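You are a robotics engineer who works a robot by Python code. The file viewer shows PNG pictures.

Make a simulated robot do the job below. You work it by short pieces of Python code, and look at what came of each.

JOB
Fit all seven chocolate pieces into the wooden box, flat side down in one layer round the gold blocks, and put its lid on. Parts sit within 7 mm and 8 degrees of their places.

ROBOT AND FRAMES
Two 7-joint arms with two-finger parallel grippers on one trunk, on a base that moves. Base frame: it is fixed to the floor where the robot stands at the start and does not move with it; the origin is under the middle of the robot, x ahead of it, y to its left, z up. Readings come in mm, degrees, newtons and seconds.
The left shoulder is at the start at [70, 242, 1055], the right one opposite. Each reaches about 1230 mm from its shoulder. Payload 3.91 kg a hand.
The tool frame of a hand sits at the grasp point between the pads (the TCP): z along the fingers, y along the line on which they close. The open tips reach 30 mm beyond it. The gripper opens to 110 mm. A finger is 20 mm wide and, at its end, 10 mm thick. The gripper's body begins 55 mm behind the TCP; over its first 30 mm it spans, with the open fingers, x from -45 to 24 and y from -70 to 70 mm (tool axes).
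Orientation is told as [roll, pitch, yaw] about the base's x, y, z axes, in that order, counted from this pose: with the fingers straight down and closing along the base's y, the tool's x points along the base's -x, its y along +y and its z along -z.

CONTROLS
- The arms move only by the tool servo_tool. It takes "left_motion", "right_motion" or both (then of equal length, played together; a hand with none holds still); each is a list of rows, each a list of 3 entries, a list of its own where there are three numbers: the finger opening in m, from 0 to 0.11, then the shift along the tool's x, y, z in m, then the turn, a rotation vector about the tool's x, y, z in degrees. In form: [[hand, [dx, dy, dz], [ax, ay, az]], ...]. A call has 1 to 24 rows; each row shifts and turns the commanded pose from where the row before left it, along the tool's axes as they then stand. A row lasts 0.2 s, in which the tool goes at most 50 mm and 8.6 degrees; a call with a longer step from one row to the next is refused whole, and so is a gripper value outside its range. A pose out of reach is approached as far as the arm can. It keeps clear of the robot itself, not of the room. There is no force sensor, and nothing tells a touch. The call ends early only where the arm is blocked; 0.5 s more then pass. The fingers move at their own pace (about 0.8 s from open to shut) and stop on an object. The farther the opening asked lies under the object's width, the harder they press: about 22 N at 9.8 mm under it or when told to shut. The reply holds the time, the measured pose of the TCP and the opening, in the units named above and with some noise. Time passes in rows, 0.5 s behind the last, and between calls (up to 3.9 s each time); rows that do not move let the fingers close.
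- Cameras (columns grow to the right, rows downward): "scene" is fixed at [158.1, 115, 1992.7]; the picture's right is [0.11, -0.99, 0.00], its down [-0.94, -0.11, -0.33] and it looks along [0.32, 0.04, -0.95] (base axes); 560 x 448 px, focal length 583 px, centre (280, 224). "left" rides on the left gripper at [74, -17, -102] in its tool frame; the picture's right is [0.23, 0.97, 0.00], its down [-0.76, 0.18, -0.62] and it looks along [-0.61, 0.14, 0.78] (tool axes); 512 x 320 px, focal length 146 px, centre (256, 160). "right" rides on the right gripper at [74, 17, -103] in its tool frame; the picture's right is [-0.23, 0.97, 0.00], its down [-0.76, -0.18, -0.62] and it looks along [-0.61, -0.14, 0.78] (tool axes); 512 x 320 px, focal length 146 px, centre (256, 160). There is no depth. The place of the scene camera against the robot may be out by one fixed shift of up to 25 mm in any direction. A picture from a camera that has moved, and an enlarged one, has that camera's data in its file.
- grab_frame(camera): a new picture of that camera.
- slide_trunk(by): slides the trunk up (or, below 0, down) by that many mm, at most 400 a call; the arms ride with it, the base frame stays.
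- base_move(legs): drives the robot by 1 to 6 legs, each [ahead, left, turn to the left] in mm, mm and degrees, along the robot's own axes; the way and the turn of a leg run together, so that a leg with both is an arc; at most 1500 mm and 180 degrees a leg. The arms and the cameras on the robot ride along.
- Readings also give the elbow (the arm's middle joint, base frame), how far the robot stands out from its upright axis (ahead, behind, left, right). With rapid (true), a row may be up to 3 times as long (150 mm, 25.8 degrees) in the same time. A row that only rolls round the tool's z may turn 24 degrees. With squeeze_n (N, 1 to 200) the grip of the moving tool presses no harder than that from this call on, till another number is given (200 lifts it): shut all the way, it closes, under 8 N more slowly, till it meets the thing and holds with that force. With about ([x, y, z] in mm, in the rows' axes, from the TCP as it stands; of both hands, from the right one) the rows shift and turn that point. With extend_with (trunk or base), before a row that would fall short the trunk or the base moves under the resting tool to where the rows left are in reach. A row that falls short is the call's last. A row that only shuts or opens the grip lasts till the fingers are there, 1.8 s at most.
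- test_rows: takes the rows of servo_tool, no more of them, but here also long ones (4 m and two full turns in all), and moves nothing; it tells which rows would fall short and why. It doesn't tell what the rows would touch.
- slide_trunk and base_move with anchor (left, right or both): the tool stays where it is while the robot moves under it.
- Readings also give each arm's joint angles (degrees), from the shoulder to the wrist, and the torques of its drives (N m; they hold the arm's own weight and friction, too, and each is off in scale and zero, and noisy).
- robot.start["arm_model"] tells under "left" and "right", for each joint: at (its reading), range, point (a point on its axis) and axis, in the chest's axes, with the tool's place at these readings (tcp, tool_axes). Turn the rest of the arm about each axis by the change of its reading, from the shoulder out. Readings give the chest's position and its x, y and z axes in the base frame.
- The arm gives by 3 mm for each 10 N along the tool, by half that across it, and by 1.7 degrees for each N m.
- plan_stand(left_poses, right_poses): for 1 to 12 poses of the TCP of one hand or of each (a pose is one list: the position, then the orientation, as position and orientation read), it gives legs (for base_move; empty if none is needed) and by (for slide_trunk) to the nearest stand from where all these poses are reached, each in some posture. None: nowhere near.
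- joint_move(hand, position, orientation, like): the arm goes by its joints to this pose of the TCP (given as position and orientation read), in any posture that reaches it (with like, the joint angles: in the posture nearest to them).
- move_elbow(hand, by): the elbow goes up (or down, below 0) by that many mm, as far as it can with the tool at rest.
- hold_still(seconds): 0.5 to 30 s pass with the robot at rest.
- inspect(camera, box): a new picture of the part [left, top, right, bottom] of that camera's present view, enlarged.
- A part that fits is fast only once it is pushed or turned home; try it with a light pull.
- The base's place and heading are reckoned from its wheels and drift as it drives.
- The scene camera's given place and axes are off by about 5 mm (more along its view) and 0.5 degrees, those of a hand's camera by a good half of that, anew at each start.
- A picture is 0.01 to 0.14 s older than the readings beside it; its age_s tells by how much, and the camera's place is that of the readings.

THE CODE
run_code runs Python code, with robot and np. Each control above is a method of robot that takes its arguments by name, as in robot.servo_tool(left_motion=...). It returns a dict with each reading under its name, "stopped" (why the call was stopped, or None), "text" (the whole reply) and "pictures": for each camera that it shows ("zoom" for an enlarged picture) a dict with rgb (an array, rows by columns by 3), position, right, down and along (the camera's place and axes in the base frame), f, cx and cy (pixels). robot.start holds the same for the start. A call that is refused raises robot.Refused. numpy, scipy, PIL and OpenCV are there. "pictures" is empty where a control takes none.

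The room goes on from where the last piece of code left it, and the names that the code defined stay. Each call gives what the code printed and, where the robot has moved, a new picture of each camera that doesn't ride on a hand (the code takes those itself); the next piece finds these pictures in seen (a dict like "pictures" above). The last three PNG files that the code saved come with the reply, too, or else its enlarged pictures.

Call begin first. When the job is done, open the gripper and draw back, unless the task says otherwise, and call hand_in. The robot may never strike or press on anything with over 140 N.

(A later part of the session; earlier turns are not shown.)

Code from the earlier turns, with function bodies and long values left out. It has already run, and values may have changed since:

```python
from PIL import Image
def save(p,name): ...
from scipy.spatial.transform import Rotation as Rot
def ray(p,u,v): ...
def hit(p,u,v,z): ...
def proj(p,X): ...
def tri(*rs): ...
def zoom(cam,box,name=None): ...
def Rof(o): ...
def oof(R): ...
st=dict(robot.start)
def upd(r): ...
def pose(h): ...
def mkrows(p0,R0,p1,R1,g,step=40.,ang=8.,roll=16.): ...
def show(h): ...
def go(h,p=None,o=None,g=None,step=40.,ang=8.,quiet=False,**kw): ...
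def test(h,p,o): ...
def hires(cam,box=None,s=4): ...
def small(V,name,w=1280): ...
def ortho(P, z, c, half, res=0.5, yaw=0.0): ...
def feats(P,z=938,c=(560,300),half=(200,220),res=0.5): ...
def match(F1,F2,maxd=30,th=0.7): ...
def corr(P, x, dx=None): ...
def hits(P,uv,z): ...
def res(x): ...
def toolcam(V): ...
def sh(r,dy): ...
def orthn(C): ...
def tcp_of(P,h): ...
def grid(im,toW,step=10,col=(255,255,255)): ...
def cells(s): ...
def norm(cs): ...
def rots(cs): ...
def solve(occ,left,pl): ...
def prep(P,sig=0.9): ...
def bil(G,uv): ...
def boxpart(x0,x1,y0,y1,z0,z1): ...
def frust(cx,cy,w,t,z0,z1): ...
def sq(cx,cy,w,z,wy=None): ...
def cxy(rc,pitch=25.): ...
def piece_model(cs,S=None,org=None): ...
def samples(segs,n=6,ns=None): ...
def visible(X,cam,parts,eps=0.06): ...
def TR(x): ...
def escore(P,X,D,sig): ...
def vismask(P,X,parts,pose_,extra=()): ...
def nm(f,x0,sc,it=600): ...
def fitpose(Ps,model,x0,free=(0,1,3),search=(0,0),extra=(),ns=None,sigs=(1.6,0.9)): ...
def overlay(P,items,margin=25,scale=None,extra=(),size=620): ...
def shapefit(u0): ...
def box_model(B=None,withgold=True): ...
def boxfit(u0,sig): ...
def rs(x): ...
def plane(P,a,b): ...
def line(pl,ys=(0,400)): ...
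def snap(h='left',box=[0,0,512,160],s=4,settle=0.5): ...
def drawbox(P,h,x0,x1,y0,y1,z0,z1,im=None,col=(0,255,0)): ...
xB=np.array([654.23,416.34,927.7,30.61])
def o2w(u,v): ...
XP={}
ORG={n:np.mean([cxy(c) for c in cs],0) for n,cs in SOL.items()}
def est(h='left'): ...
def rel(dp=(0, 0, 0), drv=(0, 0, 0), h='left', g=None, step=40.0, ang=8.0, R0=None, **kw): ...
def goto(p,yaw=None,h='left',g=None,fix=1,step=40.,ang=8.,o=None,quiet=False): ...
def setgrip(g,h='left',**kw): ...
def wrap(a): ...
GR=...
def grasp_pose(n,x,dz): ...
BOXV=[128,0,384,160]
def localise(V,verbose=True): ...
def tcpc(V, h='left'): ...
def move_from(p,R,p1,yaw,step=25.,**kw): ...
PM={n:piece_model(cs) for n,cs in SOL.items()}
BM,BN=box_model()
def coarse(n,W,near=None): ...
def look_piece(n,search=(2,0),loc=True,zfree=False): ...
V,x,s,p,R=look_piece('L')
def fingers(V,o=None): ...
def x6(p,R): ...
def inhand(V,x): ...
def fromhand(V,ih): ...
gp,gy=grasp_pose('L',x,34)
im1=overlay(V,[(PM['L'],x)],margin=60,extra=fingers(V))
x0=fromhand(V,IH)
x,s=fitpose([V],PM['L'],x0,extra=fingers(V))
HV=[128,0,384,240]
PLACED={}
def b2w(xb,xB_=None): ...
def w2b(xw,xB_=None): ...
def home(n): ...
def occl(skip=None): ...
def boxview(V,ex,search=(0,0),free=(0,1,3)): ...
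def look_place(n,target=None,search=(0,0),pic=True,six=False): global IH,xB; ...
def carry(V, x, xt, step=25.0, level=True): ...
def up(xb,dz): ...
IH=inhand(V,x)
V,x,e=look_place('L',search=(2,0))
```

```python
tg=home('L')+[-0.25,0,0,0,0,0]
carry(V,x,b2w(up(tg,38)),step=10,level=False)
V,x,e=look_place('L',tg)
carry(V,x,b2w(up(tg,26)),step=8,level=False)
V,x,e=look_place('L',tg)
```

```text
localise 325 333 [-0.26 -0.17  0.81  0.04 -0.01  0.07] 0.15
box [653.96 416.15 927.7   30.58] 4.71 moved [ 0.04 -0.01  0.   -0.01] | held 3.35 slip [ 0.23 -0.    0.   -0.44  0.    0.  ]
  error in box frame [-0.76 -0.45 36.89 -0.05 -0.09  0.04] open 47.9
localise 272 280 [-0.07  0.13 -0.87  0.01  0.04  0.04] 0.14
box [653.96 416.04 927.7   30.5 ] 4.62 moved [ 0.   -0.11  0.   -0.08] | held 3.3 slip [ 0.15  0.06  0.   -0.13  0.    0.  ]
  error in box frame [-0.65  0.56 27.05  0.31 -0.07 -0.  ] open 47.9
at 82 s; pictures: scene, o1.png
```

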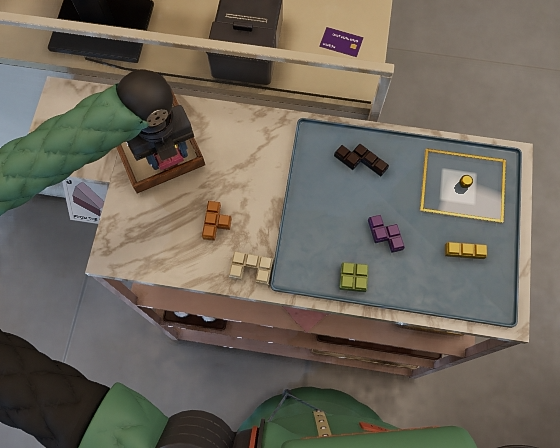

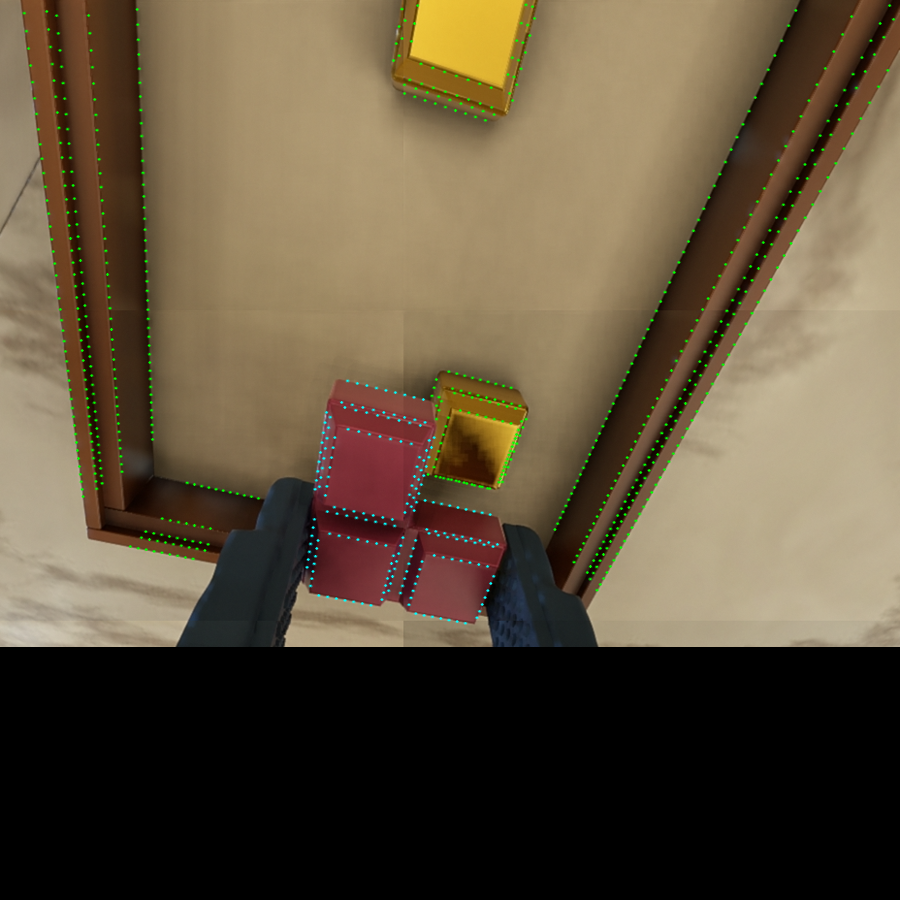

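```python
C={'p':None,'R':None,'n':0}
_rel=rel
def rel(dp=(0,0,0),drv=(0,0,0),h='left',g=None,step=40.,ang=8.,R0=None,**kw):
    if h=='left' and C['p'] is not None:
        C['p']=C['p']+np.array(dp,float);C['R']=Rot.from_rotvec(drv,degrees=True).as_matrix()@C['R']
        if np.linalg.norm(dp)>50 or np.linalg.norm(drv)>10: C['n']=0
    return _rel(dp,drv,h,g,step,ang,R0,**kw)
def observe(V):
    p,R=tcpc(V)
    if C['p'] is None or C['n']==0: C['p'],C['R']=p,R
    else:
        k=max(1/(C['n']+1),0.4);C['p']=C['p']+k*(p-C['p']);C['R']=Rot.from_rotvec(k*Rot.from_matrix(R@C['R'].T).as_rotvec()).as_matrix()@C['R']
    C['n']+=1
def move_to(p1,R1,step=25.,**kw):
    rel(np.array(p1)-C['p'],Rot.from_matrix(R1@C['R'].T).as_rotvec(degrees=True),R0=C['R'],step=step,**kw)
def carry(V,x,xt,step=25.,level=False):
    observe(V);p,R=tcpc(V);q,Q=TR(x);qt,Qt=TR(xt)
    if level: D=Qt@Q.T
    else:
        yaw=oof(R)[2]+wrap(xt[3]-x[3]);D=Rof([0,0,yaw])@R.T
    move_to(qt+D@(p-q),D@R,step)
observe(V);C['p']=C['p']-TR(xB)[1]@np.array([-0.1,0.5,1.05])
carry(V,x,b2w(up(tg,18)),step=5)
V,x,e=look_place('L',tg)
carry(V,x,b2w(up(tg,9)),step=5)
V,x,e=look_place('L',tg)
```

```text
localise 195 199 [ 0.21  1.24 -0.99  0.03  0.   -0.02] 0.16
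box [653.95 416.02 927.7   30.47] 4.53 moved [-0.01 -0.02  0.   -0.03] | held 3.09 slip [0.14 0.09 0.   0.08 0.   0.  ]
  error in box frame [ 0.27 -0.42 17.94  0.05 -0.21 -0.45] open 47.9
localise 144 146 [-1.11 -0.39 -0.62  0.01 -0.04 -0.04] 0.16
box [653.98 416.06 927.7   30.5 ] 4.54 moved [0.02 0.04 0.   0.03] | held 3.19 slip [ 0.18  0.17  0.   -0.31  0.    0.  ]
  error in box frame [ 0.36 -0.02  8.26 -0.38 -0.21 -0.4 ] open 47.9
at 85 s; pictures: scene, o1.png
```

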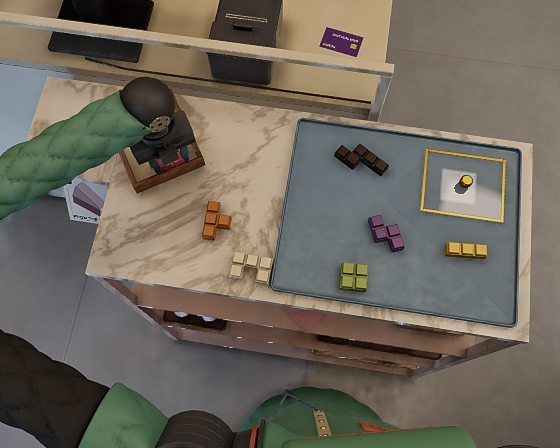

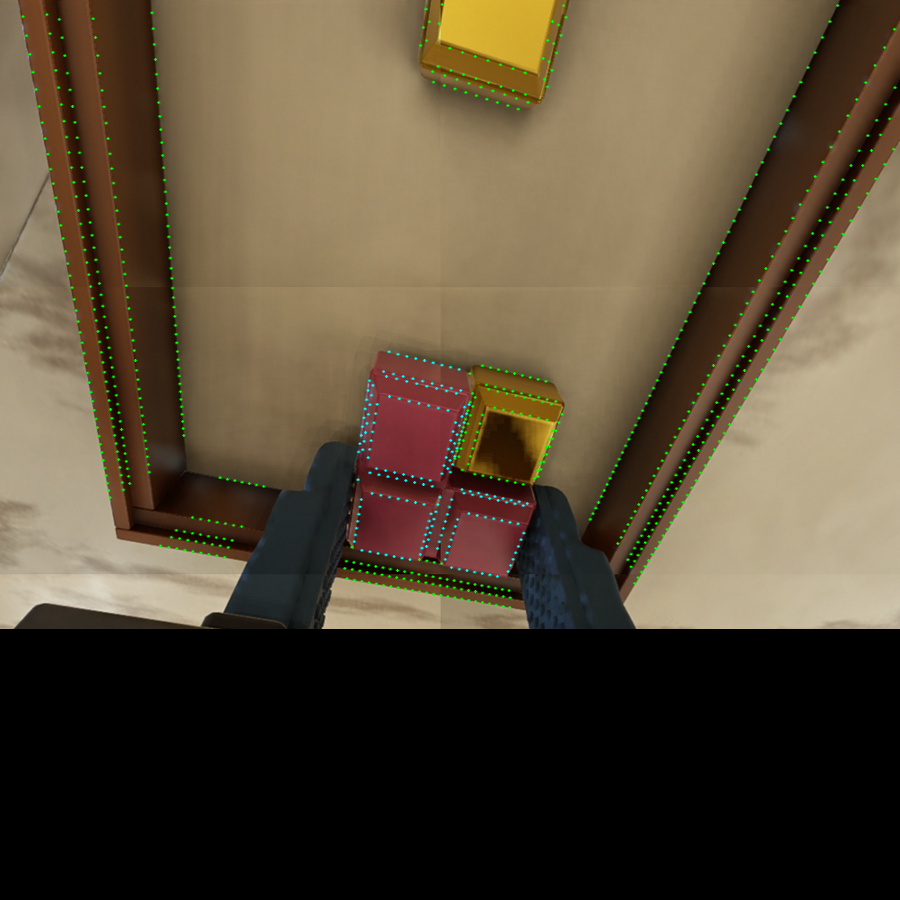

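```python
def look_box(pic=True,search=(0,0),names=None,six=False,box=None):
    global xB
    V=localise(snap(box=box or HV));fx=fingers(V);observe(V)
    xb,sb=boxview(V,fx,search);print('box',xb,round(sb,2),'moved',xb-xB);xB=xb
    for k in (names or list(PLACED)):
        ex=fx+[(TR(xB),BM[1])]+occl(k)
        X,D=samples(PM[k][0]);nv=vismask(V,X,PM[k][1],b2w(PLACED[k]),ex).sum()
        if nv<40: print('  ',k,'hardly seen');continue
        x,s=fitpose([V],PM[k],b2w(PLACED[k]),extra=ex,free=range(6) if six else (0,1,3));xb=w2b(x)
        print('  ',k,'off',xb-home(k),'score',round(s,2),nv)
        if not six: PLACED[k]=xb
    if pic:
        im=overlay(V,[(BM,xB)]+[(PM[k],b2w(v)) for k,v in PLACED.items()],extra=fx+[(TR(xB),BM[1])]+occl(),size=900);Image.fromarray(im).save('o1.png')
    return V
carry(V,x,b2w(up(tg,0.7)),step=4)
V,x,e=look_place('L',tg,pic=False)
setgrip(0.056)
rel([0,0,20],step=7);rel([0,0,50],step=25)
PLACED['L']=home('L')
V=look_box()
```

```text
localise 112 114 [ 0.62  0.63  1.23 -0.02  0.04  0.01] 0.15
box [654.09 415.9  927.7   30.46] 4.31 moved [ 0.12 -0.16  0.   -0.04] | held 3.6 slip [0.1  0.06 0.   0.07 0.   0.  ]
  error in box frame [ 0.05  0.04  0.58  0.34 -0.27  0.07] open 47.9
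opening 55.9
localise 557 571 [ 0.55  1.   -0.49  0.06  0.06 -0.02] 0.15
box [654.13 416.2  927.7   30.59] 4.93 moved [0.04 0.3  0.   0.14]
   L off [-0.62 -0.54  0.    0.03  0.    0.  ] score 4.1 168
at 89 s; pictures: scene, o1.png
```

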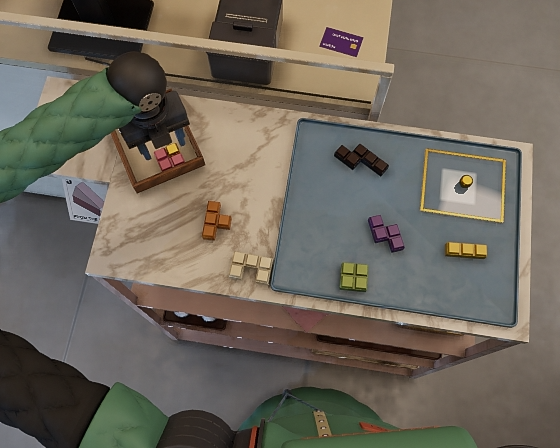

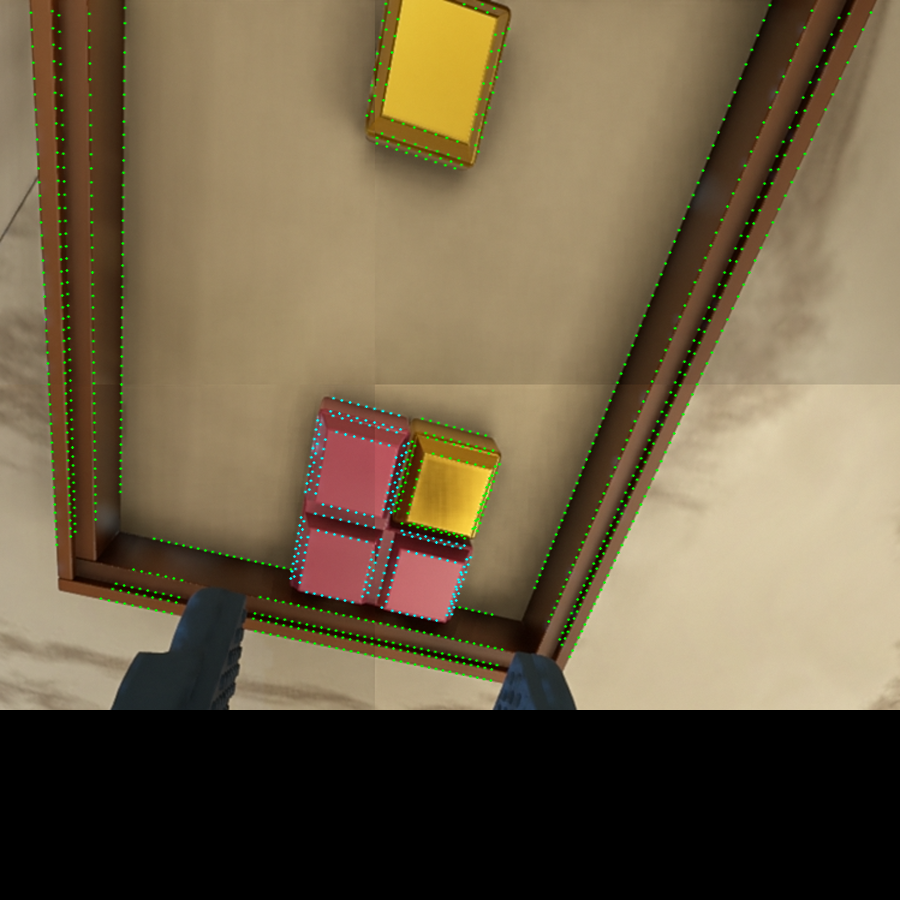

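```python
GR['O']=(-50,37.5,-90,48.7);XP['O']=np.r_[XP['O'][:2],923.5,XP['O'][3]-90]
def approach(n,dz,op,loc=False):
    gp,gy=grasp_pose(n,XP[n],dz)
    p,R=est()
    if p[2]<1060: rel([0,0,1065-p[2]])
    goto([gp[0],gp[1],1065],gy,g=op,fix=0,quiet=True)
    goto([gp[0],gp[1],gp[2]+65],gy,fix=0)
    V,x,s,p,R=look_piece(n,search=(3,0),loc=loc,zfree=not loc);print('  shift',x-XP[n]);C['n']=0;observe(V)
    if s<3.0:
        save(V,'v1.png');raise RuntimeError('poor fit')
    XP[n]=x;gp,gy=grasp_pose(n,x,dz)
    move_to([gp[0],gp[1],x[2]+61],Rof([0,0,gy]))
    V,x,s,p,R=look_piece(n,loc=loc,zfree=not loc);print('  shift',x-XP[n]);observe(V)
    Image.fromarray(overlay(V,[(PM[n],x)],margin=120,extra=fingers(V))).save('o1.png')
    return V,x,s
V,x,s=approach('O',34,0.066)
```

```text
at [ 417.04    6.88 1024.17] [-0.08 -0.14 -0.08] open 66.1 q [139.2, 28.3, -112.2, 138.3, 123.8, -63.6, 93.2]
O at [415.32   7.08 923.45  90.02] score 3.94 | tcp [ 415.19    6.45 1023.57] [-0.11 -0.16 -0.04]
  shift [-1.73  0.66 -0.05  0.12]
O at [416.5    6.85 923.56  89.94] score 3.74 | tcp [416.96   6.65 985.06] [-0.04  0.02  0.01]
  shift [ 1.19 -0.23  0.11 -0.08]
at 97 s; pictures: scene, o1.png
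```

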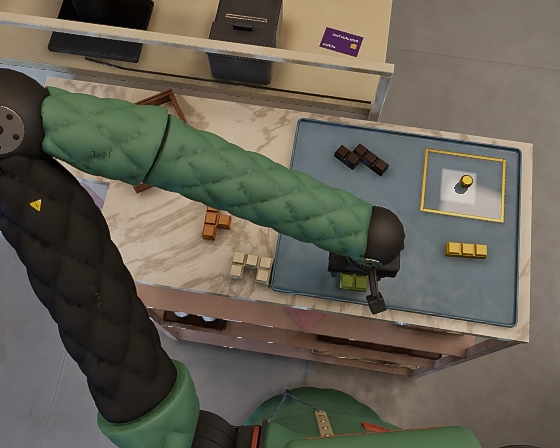

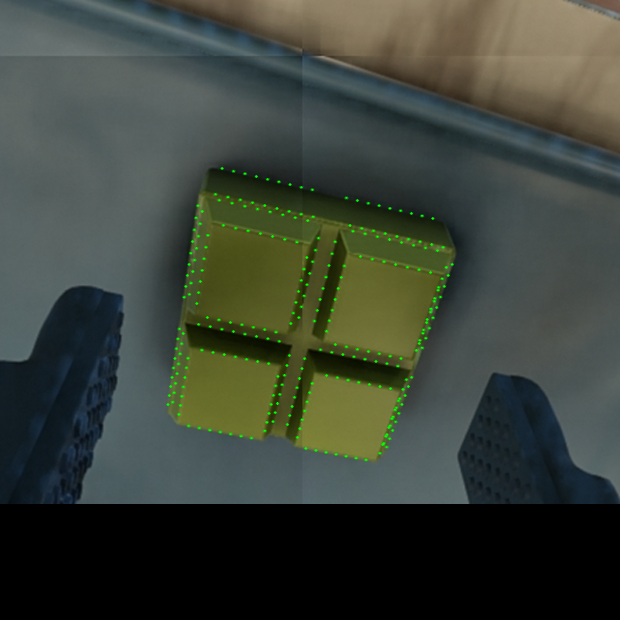

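```python
def grab(n,V,x,dz,loc=False,sq_=18,lift=65):
    global IH
    XP[n]=x;gp,gy=grasp_pose(n,x,dz)
    if not loc: C['n']=0;observe(V)
    move_to(gp,Rof([0,0,gy]),step=10)
    V=snap(box=HV)
    if loc: V=localise(V)
    x,s=fitpose([V],PM[n],x,search=(2,0),extra=fingers(V),free=(0,1,3) if loc else (0,1,2,3));ih=inhand(V,x)
    print('before closing',x,round(s,2),'in hand',ih[0]); assert s>2.7
    setgrip(0.0,squeeze_n=sq_)
    V=snap(box=HV)
    if loc: V=localise(V)
    x,s=fitpose([V],PM[n],fromhand(V,ih)[:4],search=(1,0),extra=fingers(V),free=(0,1,3) if loc else (0,1,2,3));IH=inhand(V,x)
    print('closed',x,round(s,2),'in hand',IH[0],st['left_opening'])
    im1=overlay(V,[(PM[n],x)],margin=60,extra=fingers(V))
    rel([0,0,15],step=8);rel([0,0,lift-15],step=25)
    V=snap(box=HV)
    if loc: V=localise(V)
    x0=fromhand(V,IH);x6_,s6=fitpose([V],PM[n],x0,free=range(6),extra=fingers(V));x,s=fitpose([V],PM[n],x0,extra=fingers(V))
    print('lifted: 6dof change',x6_-x0,round(s6,2),' 3dof',x-x0,round(s,2),st['left_opening'])
    Image.fromarray(np.hstack([im1,overlay(V,[(PM[n],x)],margin=60,extra=fingers(V))])).save('o2.png')
    C['n']=0;IH=inhand(V,x)
    return V,x,x6_
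V,x,x6_=grab('O',V,x,34)
assert abs(st['left_opening']-48)<2
tg=home('O')+[16,0.1,0,0,0,0]
carry(V,x,b2w(up(tg,60)),step=30)
V,x,e=look_place('O',tg,search=(2,0));show('left')
```

```text
before closing [416.96   5.98 924.02  89.93] 3.74 in hand [-0.06  0.34 33.51]
opening 48.4
closed [416.78   7.14 924.02  89.87] 3.87 in hand [-0.16  0.25 33.07] 48.4
lifted: 6dof change [ 0.47  0.05 -0.22 -0.01 -0.76 -0.09] 3.78  3dof [ 0.02 -0.01  0.    0.03  0.    0.  ] 3.73 48.4
localise 369 383 [ 0.78 -0.07  0.17 -0.13 -0.05  0.01] 0.15
box [654.23 416.13 927.7   30.63] 4.81 moved [ 0.1  -0.06  0.    0.04] | held 3.9 slip [ 0.14 -0.14  0.   -0.    0.    0.  ]
  error in box frame [-0.89  2.31 56.26 -0.   -0.34  0.21] open 48.4
left [604.4, 432.2, 1017.3] [0.0, -0.2, -59.4] open 48.4 q [133.8, 73.9, -121.2, 120.6, 105.2, -93.5, -15.4] t 107.2
at 107 s; pictures: scene, o2.png, o1.png
```

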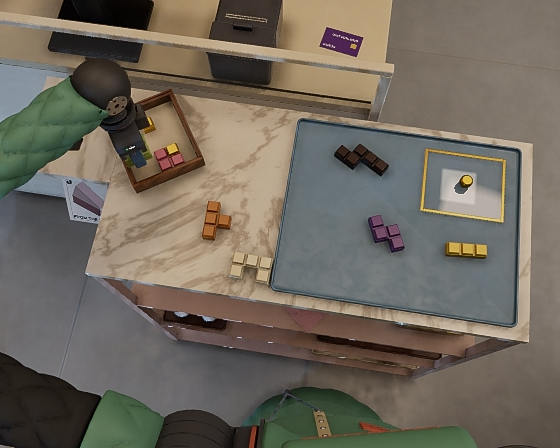

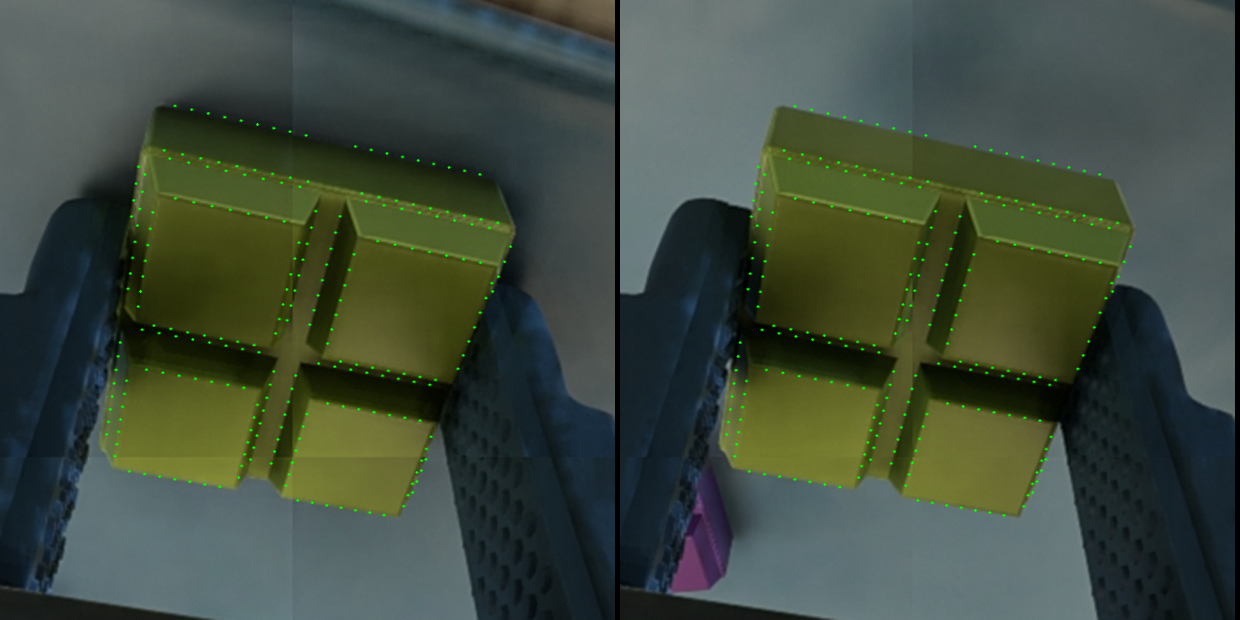

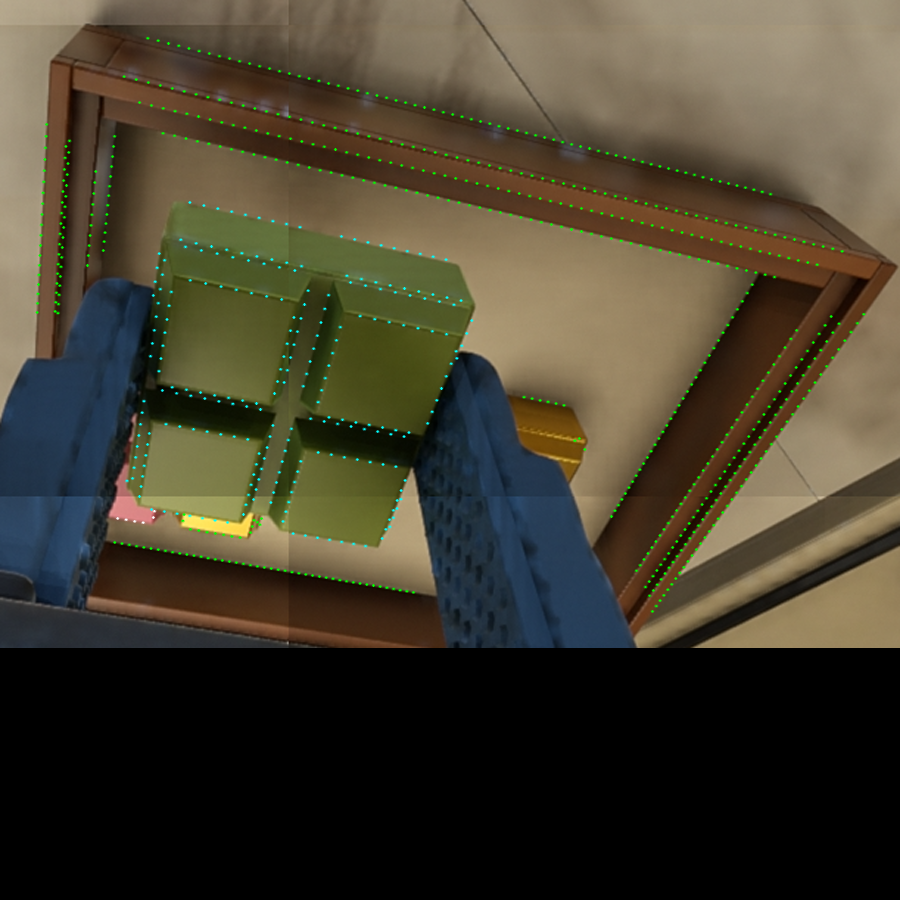

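```python
def lower(n,V,x,tg,hs,tol=1.0):
    for h in hs:
        carry(V,x,b2w(up(tg,h)),step=10 if h>25 else 5)
        V,x,e=look_place(n,tg)
        k=0
        while h<32 and (np.abs(e[:2]).max()>tol or abs(e[3])>0.7) and k<3 and h>=24:
            k+=1;carry(V,x,b2w(up(tg,h+(1.5 if k%2 else 0))),step=5);V,x,e=look_place(n,tg)
        if h<32 and (np.abs(e[:2]).max()>1.5 or abs(e[2]-h)>2.2): print('STRAY');break
    return V,x,e
V,x,e=lower('O',V,x,tg,[40,28,19,9])
```

```text
localise 304 318 [-0.01  1.3   0.67  0.06  0.01  0.06] 0.16
box [654.11 416.13 927.7   30.59] 4.58 moved [-0.11  0.    0.   -0.04] | held 3.91 slip [ 0.15 -0.14  0.   -0.02  0.    0.  ]
  error in box frame [ 0.26 -1.65 41.68  0.03 -0.35  0.23] open 48.4
localise 241 252 [-0.67 -0.95 -0.88  0.07  0.01  0.01] 0.15
box [654.21 416.16 927.7   30.62] 4.58 moved [0.1  0.02 0.   0.03] | held 3.93 slip [ 0.15 -0.12  0.   -0.01  0.    0.  ]
  error in box frame [-0.7  -1.4  29.3  -0.01 -0.33  0.22] open 48.4
localise 283 296 [-0.35  0.12 -1.39  0.    0.06  0.09] 0.16
box [654.17 416.14 927.7   30.61] 4.58 moved [-0.04 -0.02  0.   -0.01] | held 3.95 slip [ 0.15 -0.14  0.    0.05  0.    0.  ]
  error in box frame [-0.55 -1.18 30.52  0.07  0.16  0.05] open 48.4
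localise 264 271 [-0.61  0.1   0.9   0.05 -0.02 -0.1 ] 0.16
box [654.19 416.11 927.7   30.61] 4.57 moved [ 0.03 -0.03  0.   -0.01] | held 3.91 slip [ 0.14 -0.13  0.    0.01  0.    0.  ]
  error in box frame [-0.25 -0.63 28.17  0.03 -0.27  0.31] open 48.4
localise 218 226 [-0.15 -0.41  0.61  0.11  0.05 -0.06] 0.16
box [654.44 416.13 927.7   30.64] 4.33 moved [0.24 0.02 0.   0.03] | held 3.84 slip [ 0.13 -0.1   0.   -0.09  0.    0.  ]
  error in box frame [-0.09  0.18 19.96 -0.12 -0.24  0.22] open 48.4
localise 141 146 [-0.06 -0.09  0.51  0.11 -0.03 -0.05] 0.15
box [654.38 416.14 927.7   30.69] 4.39 moved [-0.06  0.02  0.    0.05] | held 4.09 slip [ 0.12 -0.1   0.   -0.1   0.    0.  ]
  error in box frame [-0.62 -0.69  9.77 -0.17 -0.25  0.26] open 48.4
at 115 s; pictures: scene, o1.png
```

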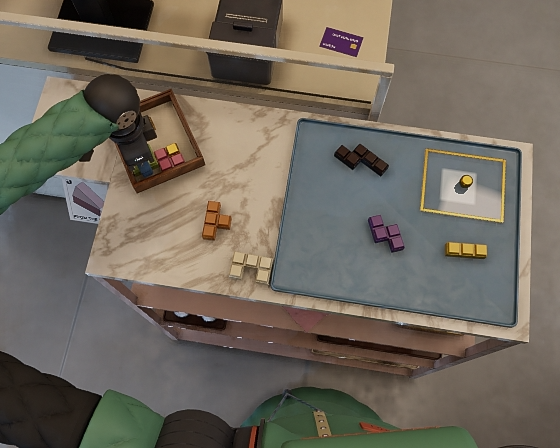

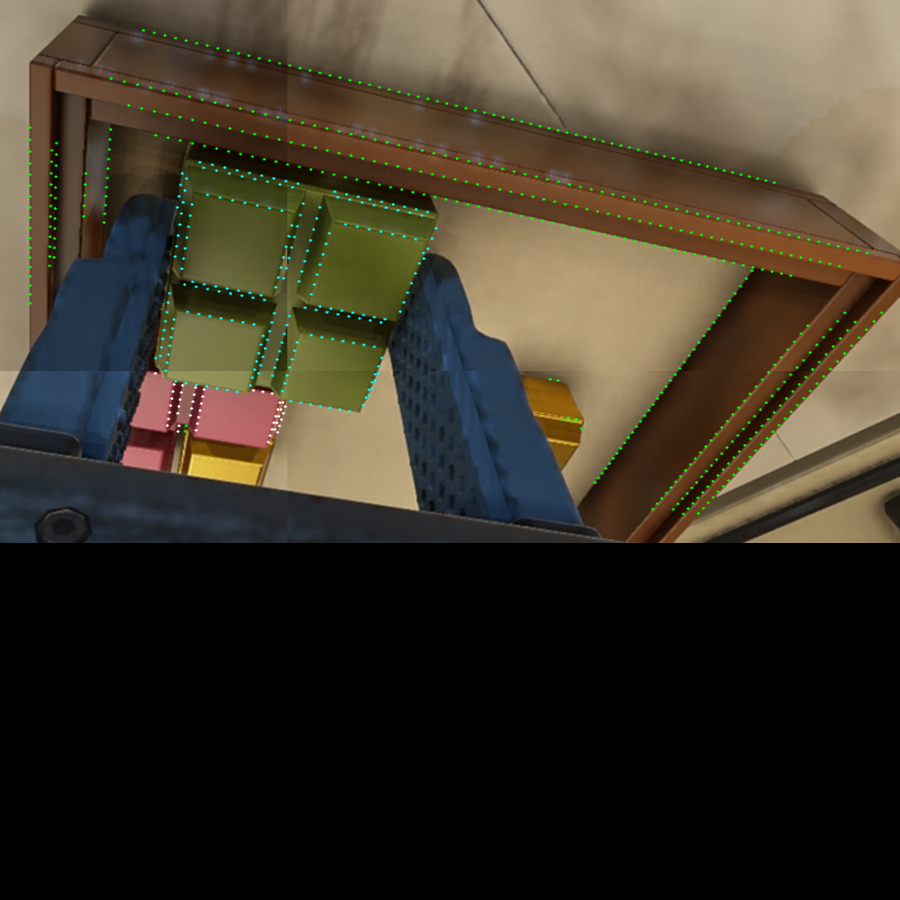

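```python
carry(V,x,b2w(up(tg,0.6)),step=4)
V,x,e=look_place('O',tg,pic=False);observe(V)
setgrip(0.0535)
rel([0,0,20],step=7);rel([0,0,20],step=20)
PLACED['O']=w2b(x);PLACED['O'][[2,4,5]]=0
setgrip(0.092)
def tcp_b(a,b,z,gyaw,step=10,**kw):
    p,R=TR(xB);move_to(p+R@np.array([a,b,z]),Rof([0,0,xB[3]+gyaw]),step,**kw)
def where(V):
    p,R=tcpc(V);q,Q=TR(xB);t=Q.T@(p-q);print('tcp in box',t,wrap(oof(R)[2]-xB[3]).round(2),st['left_opening']);return t
V=look_box(pic=False)
far=PLACED['O'][0]+24.3
tcp_b(far+3.5-46,37.5,66,-90)
V=look_box();where(V);print(far)
```

```text
localise 132 135 [-0.96 -0.84  0.06 -0.02 -0.01  0.02] 0.16
box [654.31 416.08 927.7   30.69] 4.42 moved [-0.08 -0.06  0.   -0.  ] | held 4.4 slip [ 0.14 -0.15  0.    0.05  0.    0.  ]
  error in box frame [ 0.22 -0.3   0.89 -0.01 -0.23  0.3 ] open 48.4
opening 53.8
opening 91.3
localise 227 234 [-0.69 -0.35 -0.38  0.04  0.09 -0.08] 0.16
box [654.23 416.22 927.7   30.68] 4.6 moved [-0.08  0.13  0.   -0.01]
   L off [-0.47 -0.53  0.    0.18  0.    0.  ] score 4.73 163
   O off [16.08 -0.72  0.   -0.31  0.    0.  ] score 4.32 192
localise 242 252 [ 0.1  -0.21  0.06 -0.04  0.01 -0.03] 0.16
box [654.09 416.13 927.7   30.54] 4.54 moved [-0.14 -0.08  0.   -0.14]
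   L off [-0.4  -0.68  0.    0.17  0.    0.  ] score 4.62 149
   O off [16.19 -0.86  0.    0.11  0.    0.  ] score 4.24 202
tcp in box [-51.92  37.16  66.64] -89.92 91.3
-9.617955792215025
at 121 s; pictures: scene, o1.png
```

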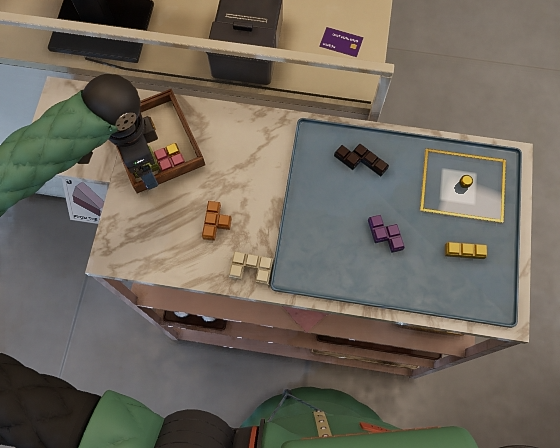

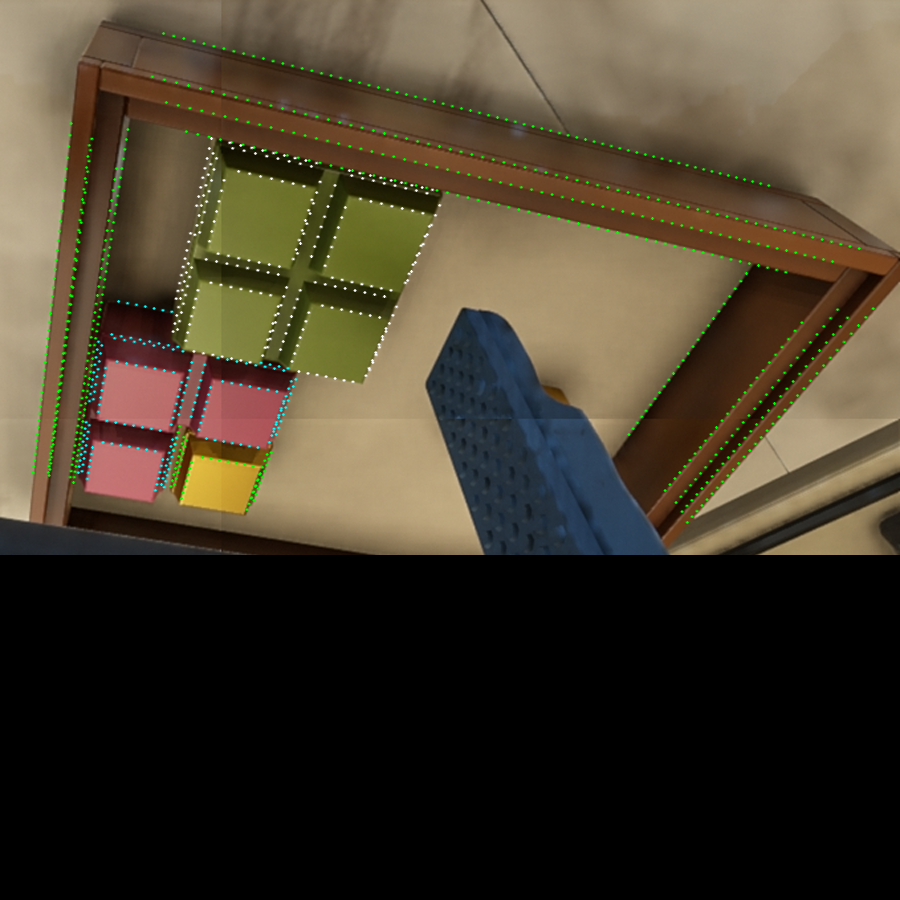

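```python
tcp_b(-51.8,37.0,35,-90,step=8)
V=look_box(pic=False,names=['O']);t=where(V)
tcp_b(-66.5,37.0,35,-90,step=2.5)
PLACED['O'][0]=-66.5+45.65-24.3
V=look_box(names=['O','L']);t=where(V)
```

```text
localise 130 136 [-1.64  0.84  0.86  0.07 -0.05 -0.07] 0.16
box [654.35 416.07 927.7   30.66] 4.19 moved [ 0.26 -0.06  0.    0.12]
   O off [16.06 -0.78  0.   -0.24  0.    0.  ] score 3.98 180
tcp in box [-51.15  36.74  34.44] -90.08 91.3
localise 169 175 [-1.01  1.07 -1.05 -0.03 -0.02  0.  ] 0.15
box [654.26 416.04 927.7   30.69] 4.3 moved [-0.09 -0.03  0.    0.02]
   O off [ 5.79 -0.75  0.   -0.14  0.    0.  ] score 4.19 179
   L off [-0.78 -0.08  0.   -0.03  0.    0.  ] score 4.4 63
tcp in box [-65.64  37.13  34.55] -90.1 91.3
at 125 s; pictures: scene, o1.png
```

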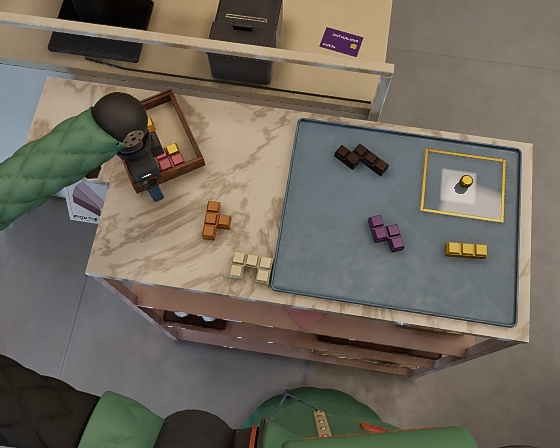

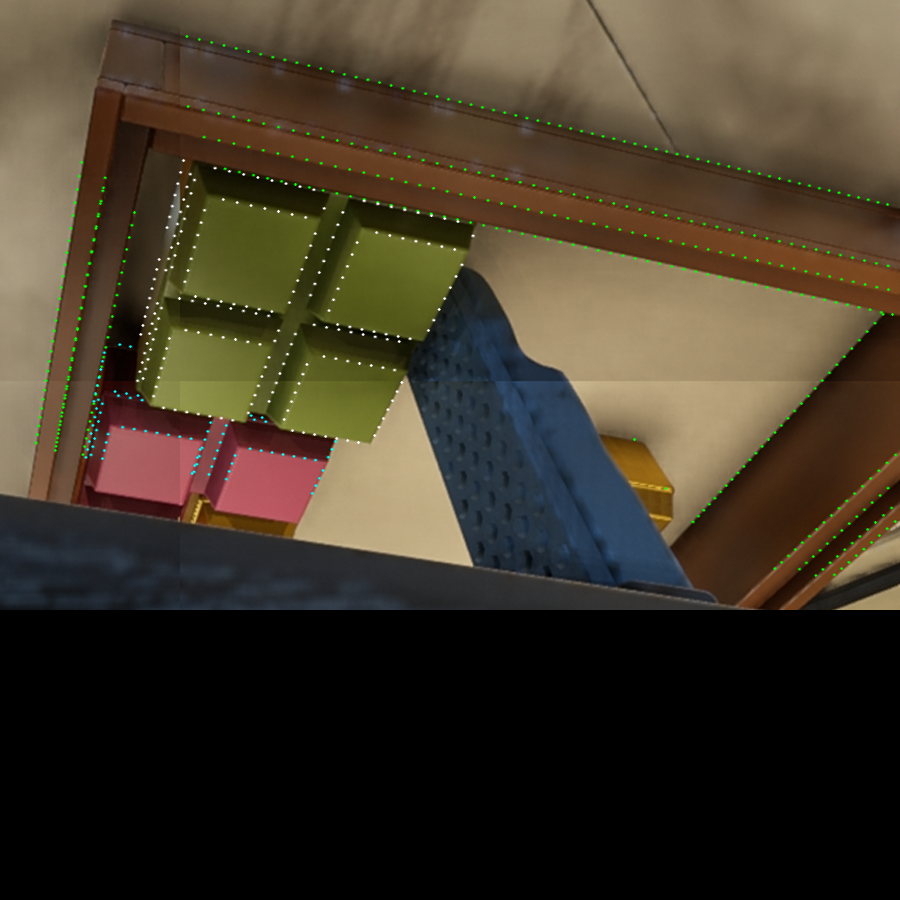

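```python
tcp_b(-72.3,37.0,35,-90,step=1.7)
PLACED['O'][0]=-50.5
V=look_box(names=['O'],pic=False);t=where(V)
tcp_b(-68,37.0,36,-90,step=3)
rel([0,0,30],step=10);rel([0,0,45],step=25)
V=look_box()
```

```text
localise 161 168 [ 0.23  0.67 -0.16  0.02 -0.02 -0.  ] 0.17
box [654.19 416.2  927.7   30.74] 4.1 moved [-0.06  0.16  0.    0.05]
   O off [-0.4  -0.66  0.   -0.29  0.    0.  ] score 4.41 159
tcp in box [-71.96  37.24  34.92] -90.1 91.3
localise 459 471 [-0.33  0.65 -0.49  0.   -0.07  0.02] 0.16
box [654.15 416.11 927.7   30.66] 4.92 moved [-0.05 -0.09  0.   -0.08]
   L off [-0.67 -0.08  0.   -0.21  0.    0.  ] score 4.71 157
   O off [-0.57 -0.71  0.   -0.24  0.    0.  ] score 4.51 205
at 130 s; pictures: scene, o1.png
```

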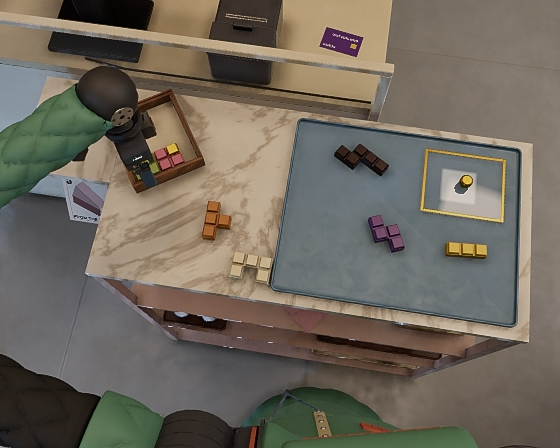

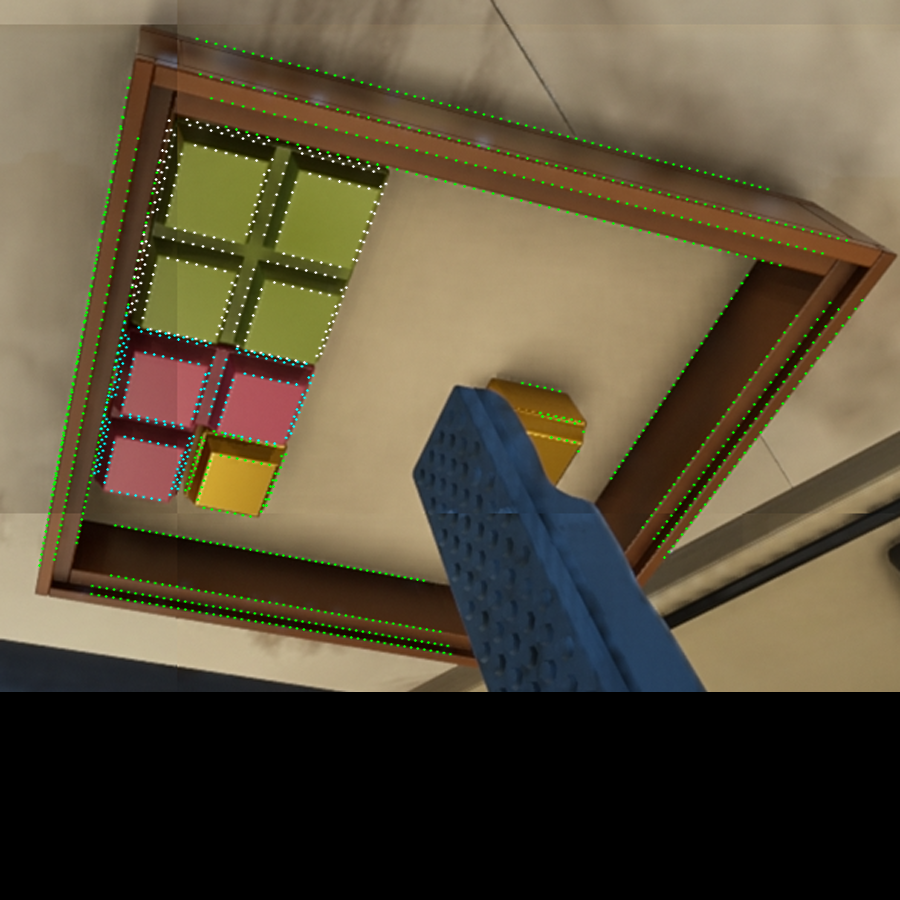

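```python
GR['N']=(13,-25,0,23.7);XP['N'][2]=923.7
V,x,s=approach('N',34,0.040)
```

```text
at [ 667.14   43.88 1023.18] [ 0.01  0.5  54.97] open 40.4 q [131.8, 28.9, -121.9, 112.4, 121.8, -70.0, 122.4]
N at [656.94   6.86 923.62  55.1 ] score 4.69 | tcp [ 667.82   43.87 1022.97] [ 0.02  0.5  55.01]
  shift [ 0.23  1.51 -0.08  0.21]
N at [655.37   4.96 924.07  54.93] score 4.57 | tcp [663.02  44.01 985.41] [-0.28  0.24 54.93]
  shift [-1.57 -1.91  0.44 -0.16]
at 136 s; pictures: scene, o1.png
```

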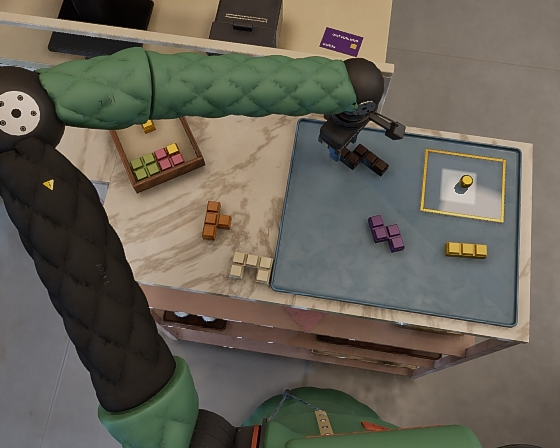

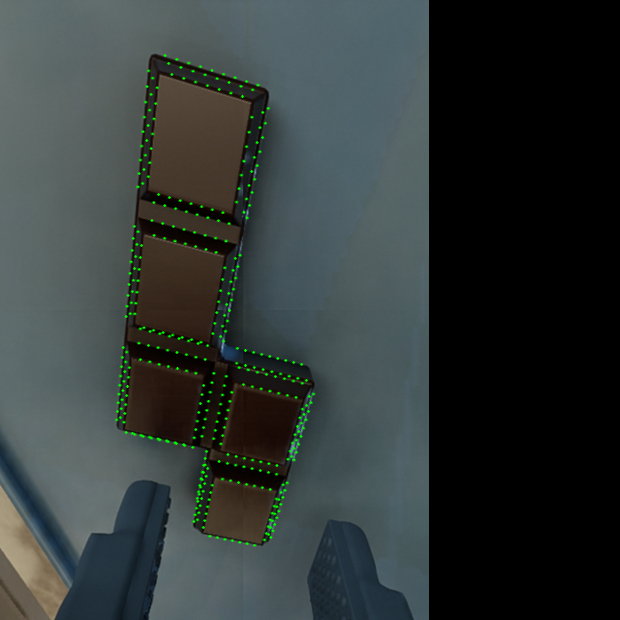

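```python
V,x,x6_=grab('N',V,x,33.5,sq_=25)
print(x6_)
```

```text
before closing [657.4    6.82 925.06  54.69] 4.39 in hand [ 34.91 -15.39  33.17]
opening 23.2
closed [657.     7.09 925.2   55.2 ] 4.31 in hand [ 34.83 -14.94  32.71] 23.2
lifted: 6dof change [ 0.35 -0.13 -0.35 -0.06 -0.97 -0.11] 4.64  3dof [ 0.02 -0.04  0.    0.16  0.    0.  ] 4.59 23.2
[656.75   6.83 990.35  55.1   -0.96  -0.25]
at 142 s; pictures: scene, o2.png
```

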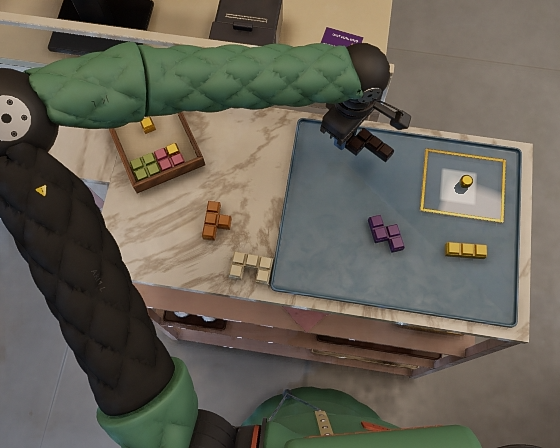

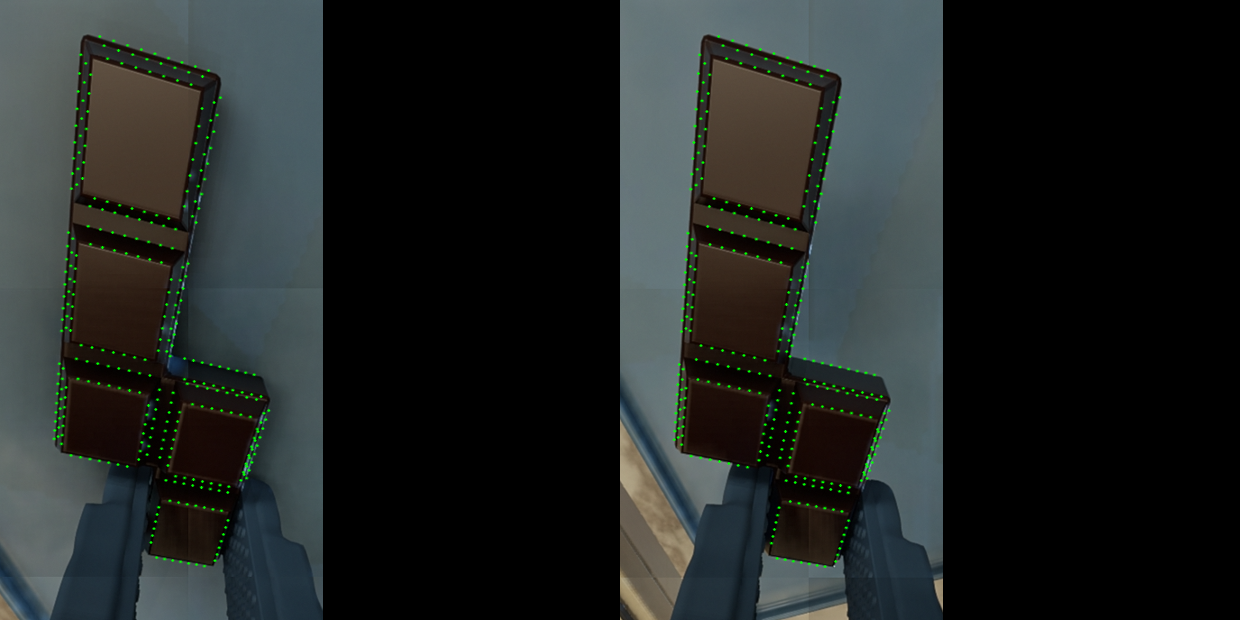

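```python
tg=home('N')+[0,-0.3,0,0,0,0]
carry(V,x,b2w(up(tg,62)),step=25)
V,x,e=look_place('N',tg,search=(2,0));show('left')
V,x,e=lower('N',V,x,tg,[42,29],tol=0.8)
x6_,s6=fitpose([V],PM['N'],x,free=range(6),extra=fingers(V));print(w2b(x6_)-tg,s6)
```

```text
localise 55 56 [-0.29  0.03 -0.07  0.01  0.01  0.04] 0.14
box [654.03 416.42 927.7   30.65] 4.88 moved [-0.11  0.31  0.   -0.01] | held 4.38 slip [-0.04 -0.03  0.   -0.03  0.    0.  ]
  error in box frame [-2.82  0.98 60.83  0.03 -0.39  0.42] open 23.2
left [675.0, 399.4, 1021.7] [-0.2, 0.2, 30.2] open 23.2 q [130.5, 64.7, -121.3, 112.7, 107.4, -89.2, 73.5] t 146.6
localise 43 44 [ 0.02  0.1  -0.13  0.   -0.02 -0.05] 0.16
box [654.11 416.41 927.7   30.63] 4.68 moved [ 0.07 -0.01  0.   -0.02] | held 4.51 slip [-0.03 -0.06  0.    0.05  0.    0.  ]
  error in box frame [ 1.44 -0.3  41.34  0.1  -0.5  -0.13] open 23.2
localise 47 48 [ 0.93  0.2  -0.93 -0.    0.   -0.01] 0.18
box [654.16 416.33 927.7   30.7 ] 4.5 moved [ 0.05 -0.09  0.    0.06] | held 4.23 slip [-0.1  -0.08  0.    0.24  0.    0.  ]
  error in box frame [ 1.28  0.09 29.05  0.26  0.09 -0.25] open 23.2
localise 40 43 [ 0.36  0.69  0.19  0.03 -0.02 -0.04] 0.14
box [654.19 416.29 927.7   30.73] 4.48 moved [ 0.04 -0.04  0.    0.03] | held 4.17 slip [-0.1  -0.08  0.    0.24  0.    0.  ]
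  error in box frame [ 1.03 -0.36 29.78 -0.24 -0.23 -0.  ] open 23.2
localise 47 49 [ 0.17  0.75  0.29  0.02 -0.06 -0.04] 0.17
box [654.11 416.32 927.7   30.74] 4.42 moved [-0.08  0.03  0.    0.01] | held 4.13 slip [-0.1  -0.08  0.    0.19  0.    0.  ]
  error in box frame [ 1.01 -0.34 29.9  -0.3  -0.26 -0.03] open 23.2
localise 38 41 [-0.39 -0.51 -1.61 -0.03  0.02 -0.04] 0.16
box [654.02 416.43 927.7   30.65] 4.4 moved [-0.09  0.1   0.   -0.09] | held 4.23 slip [-0.1  -0.08  0.    0.18  0.    0.  ]
  error in box frame [ 0.14 -0.55 30.42  0.23 -0.07  0.4 ] open 23.2
[ 0.08 -0.69 30.55  0.03 -0.66  0.95] 4.300109418451996
at 152 s; pictures: scene, o1.png
```

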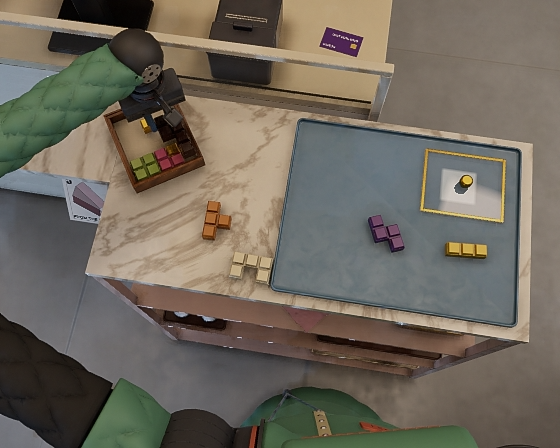

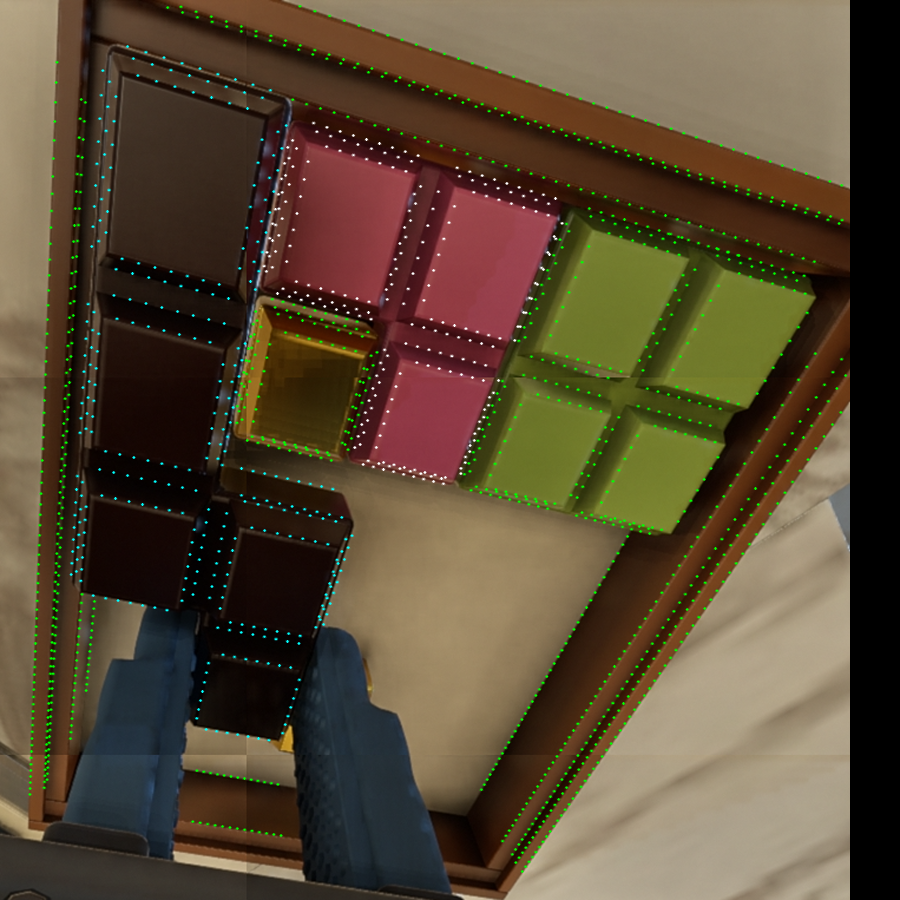

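```python
V,x,e=lower('N',V,x,tg,[23.9,19,13,7],tol=0.8)
x6_,s6=fitpose([V],PM['N'],x,free=range(6),extra=fingers(V)+[(TR(xB),BM[1])]+occl());print(w2b(x6_)-tg,s6)
```

```text
localise 46 48 [ 0.32 -1.09  0.02 -0.03 -0.01  0.01] 0.19
box [653.9  416.35 927.7   30.79] 4.08 moved [-0.12 -0.08  0.    0.14] | held 3.94 slip [-0.03  0.06  0.   -0.33  0.    0.  ]
  error in box frame [ 0.49 -0.24 24.15 -0.34  0.01  0.55] open 23.2
localise 45 45 [ 0.2  -0.28  0.1  -0.03 -0.    0.  ] 0.17
box [653.79 416.36 927.7   30.77] 4.1 moved [-0.12  0.02  0.   -0.02] | held 3.92 slip [-0.27  0.37  0.   -0.04  0.    0.  ]
  error in box frame [ 0.56  0.55 18.46  0.35 -0.4   0.04] open 23.2
localise 39 42 [-0.1  -0.7   0.09 -0.01 -0.01 -0.1 ] 0.18
box [654.04 416.47 927.7   30.65] 4.05 moved [ 0.26  0.1   0.   -0.11] | held 3.85 slip [ 0.04  0.13  0.   -0.28  0.    0.  ]
  error in box frame [-1.04 -0.75 12.82 -0.39 -0.23  0.08] open 23.2
localise 39 41 [ 0.13  0.16 -1.05  0.    0.02  0.  ] 0.19
box [653.99 416.27 927.7   30.74] 4.33 moved [-0.06 -0.19  0.    0.08] | held 4.06 slip [-0.02  0.12  0.   -0.23  0.    0.  ]
  error in box frame [ 0.   -0.1   6.66  0.19 -0.25 -0.02] open 23.2
[-0.05 -0.38  6.24  0.09 -1.05  0.49] 4.173826891447314
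at 157 s; pictures: scene, o1.png
```

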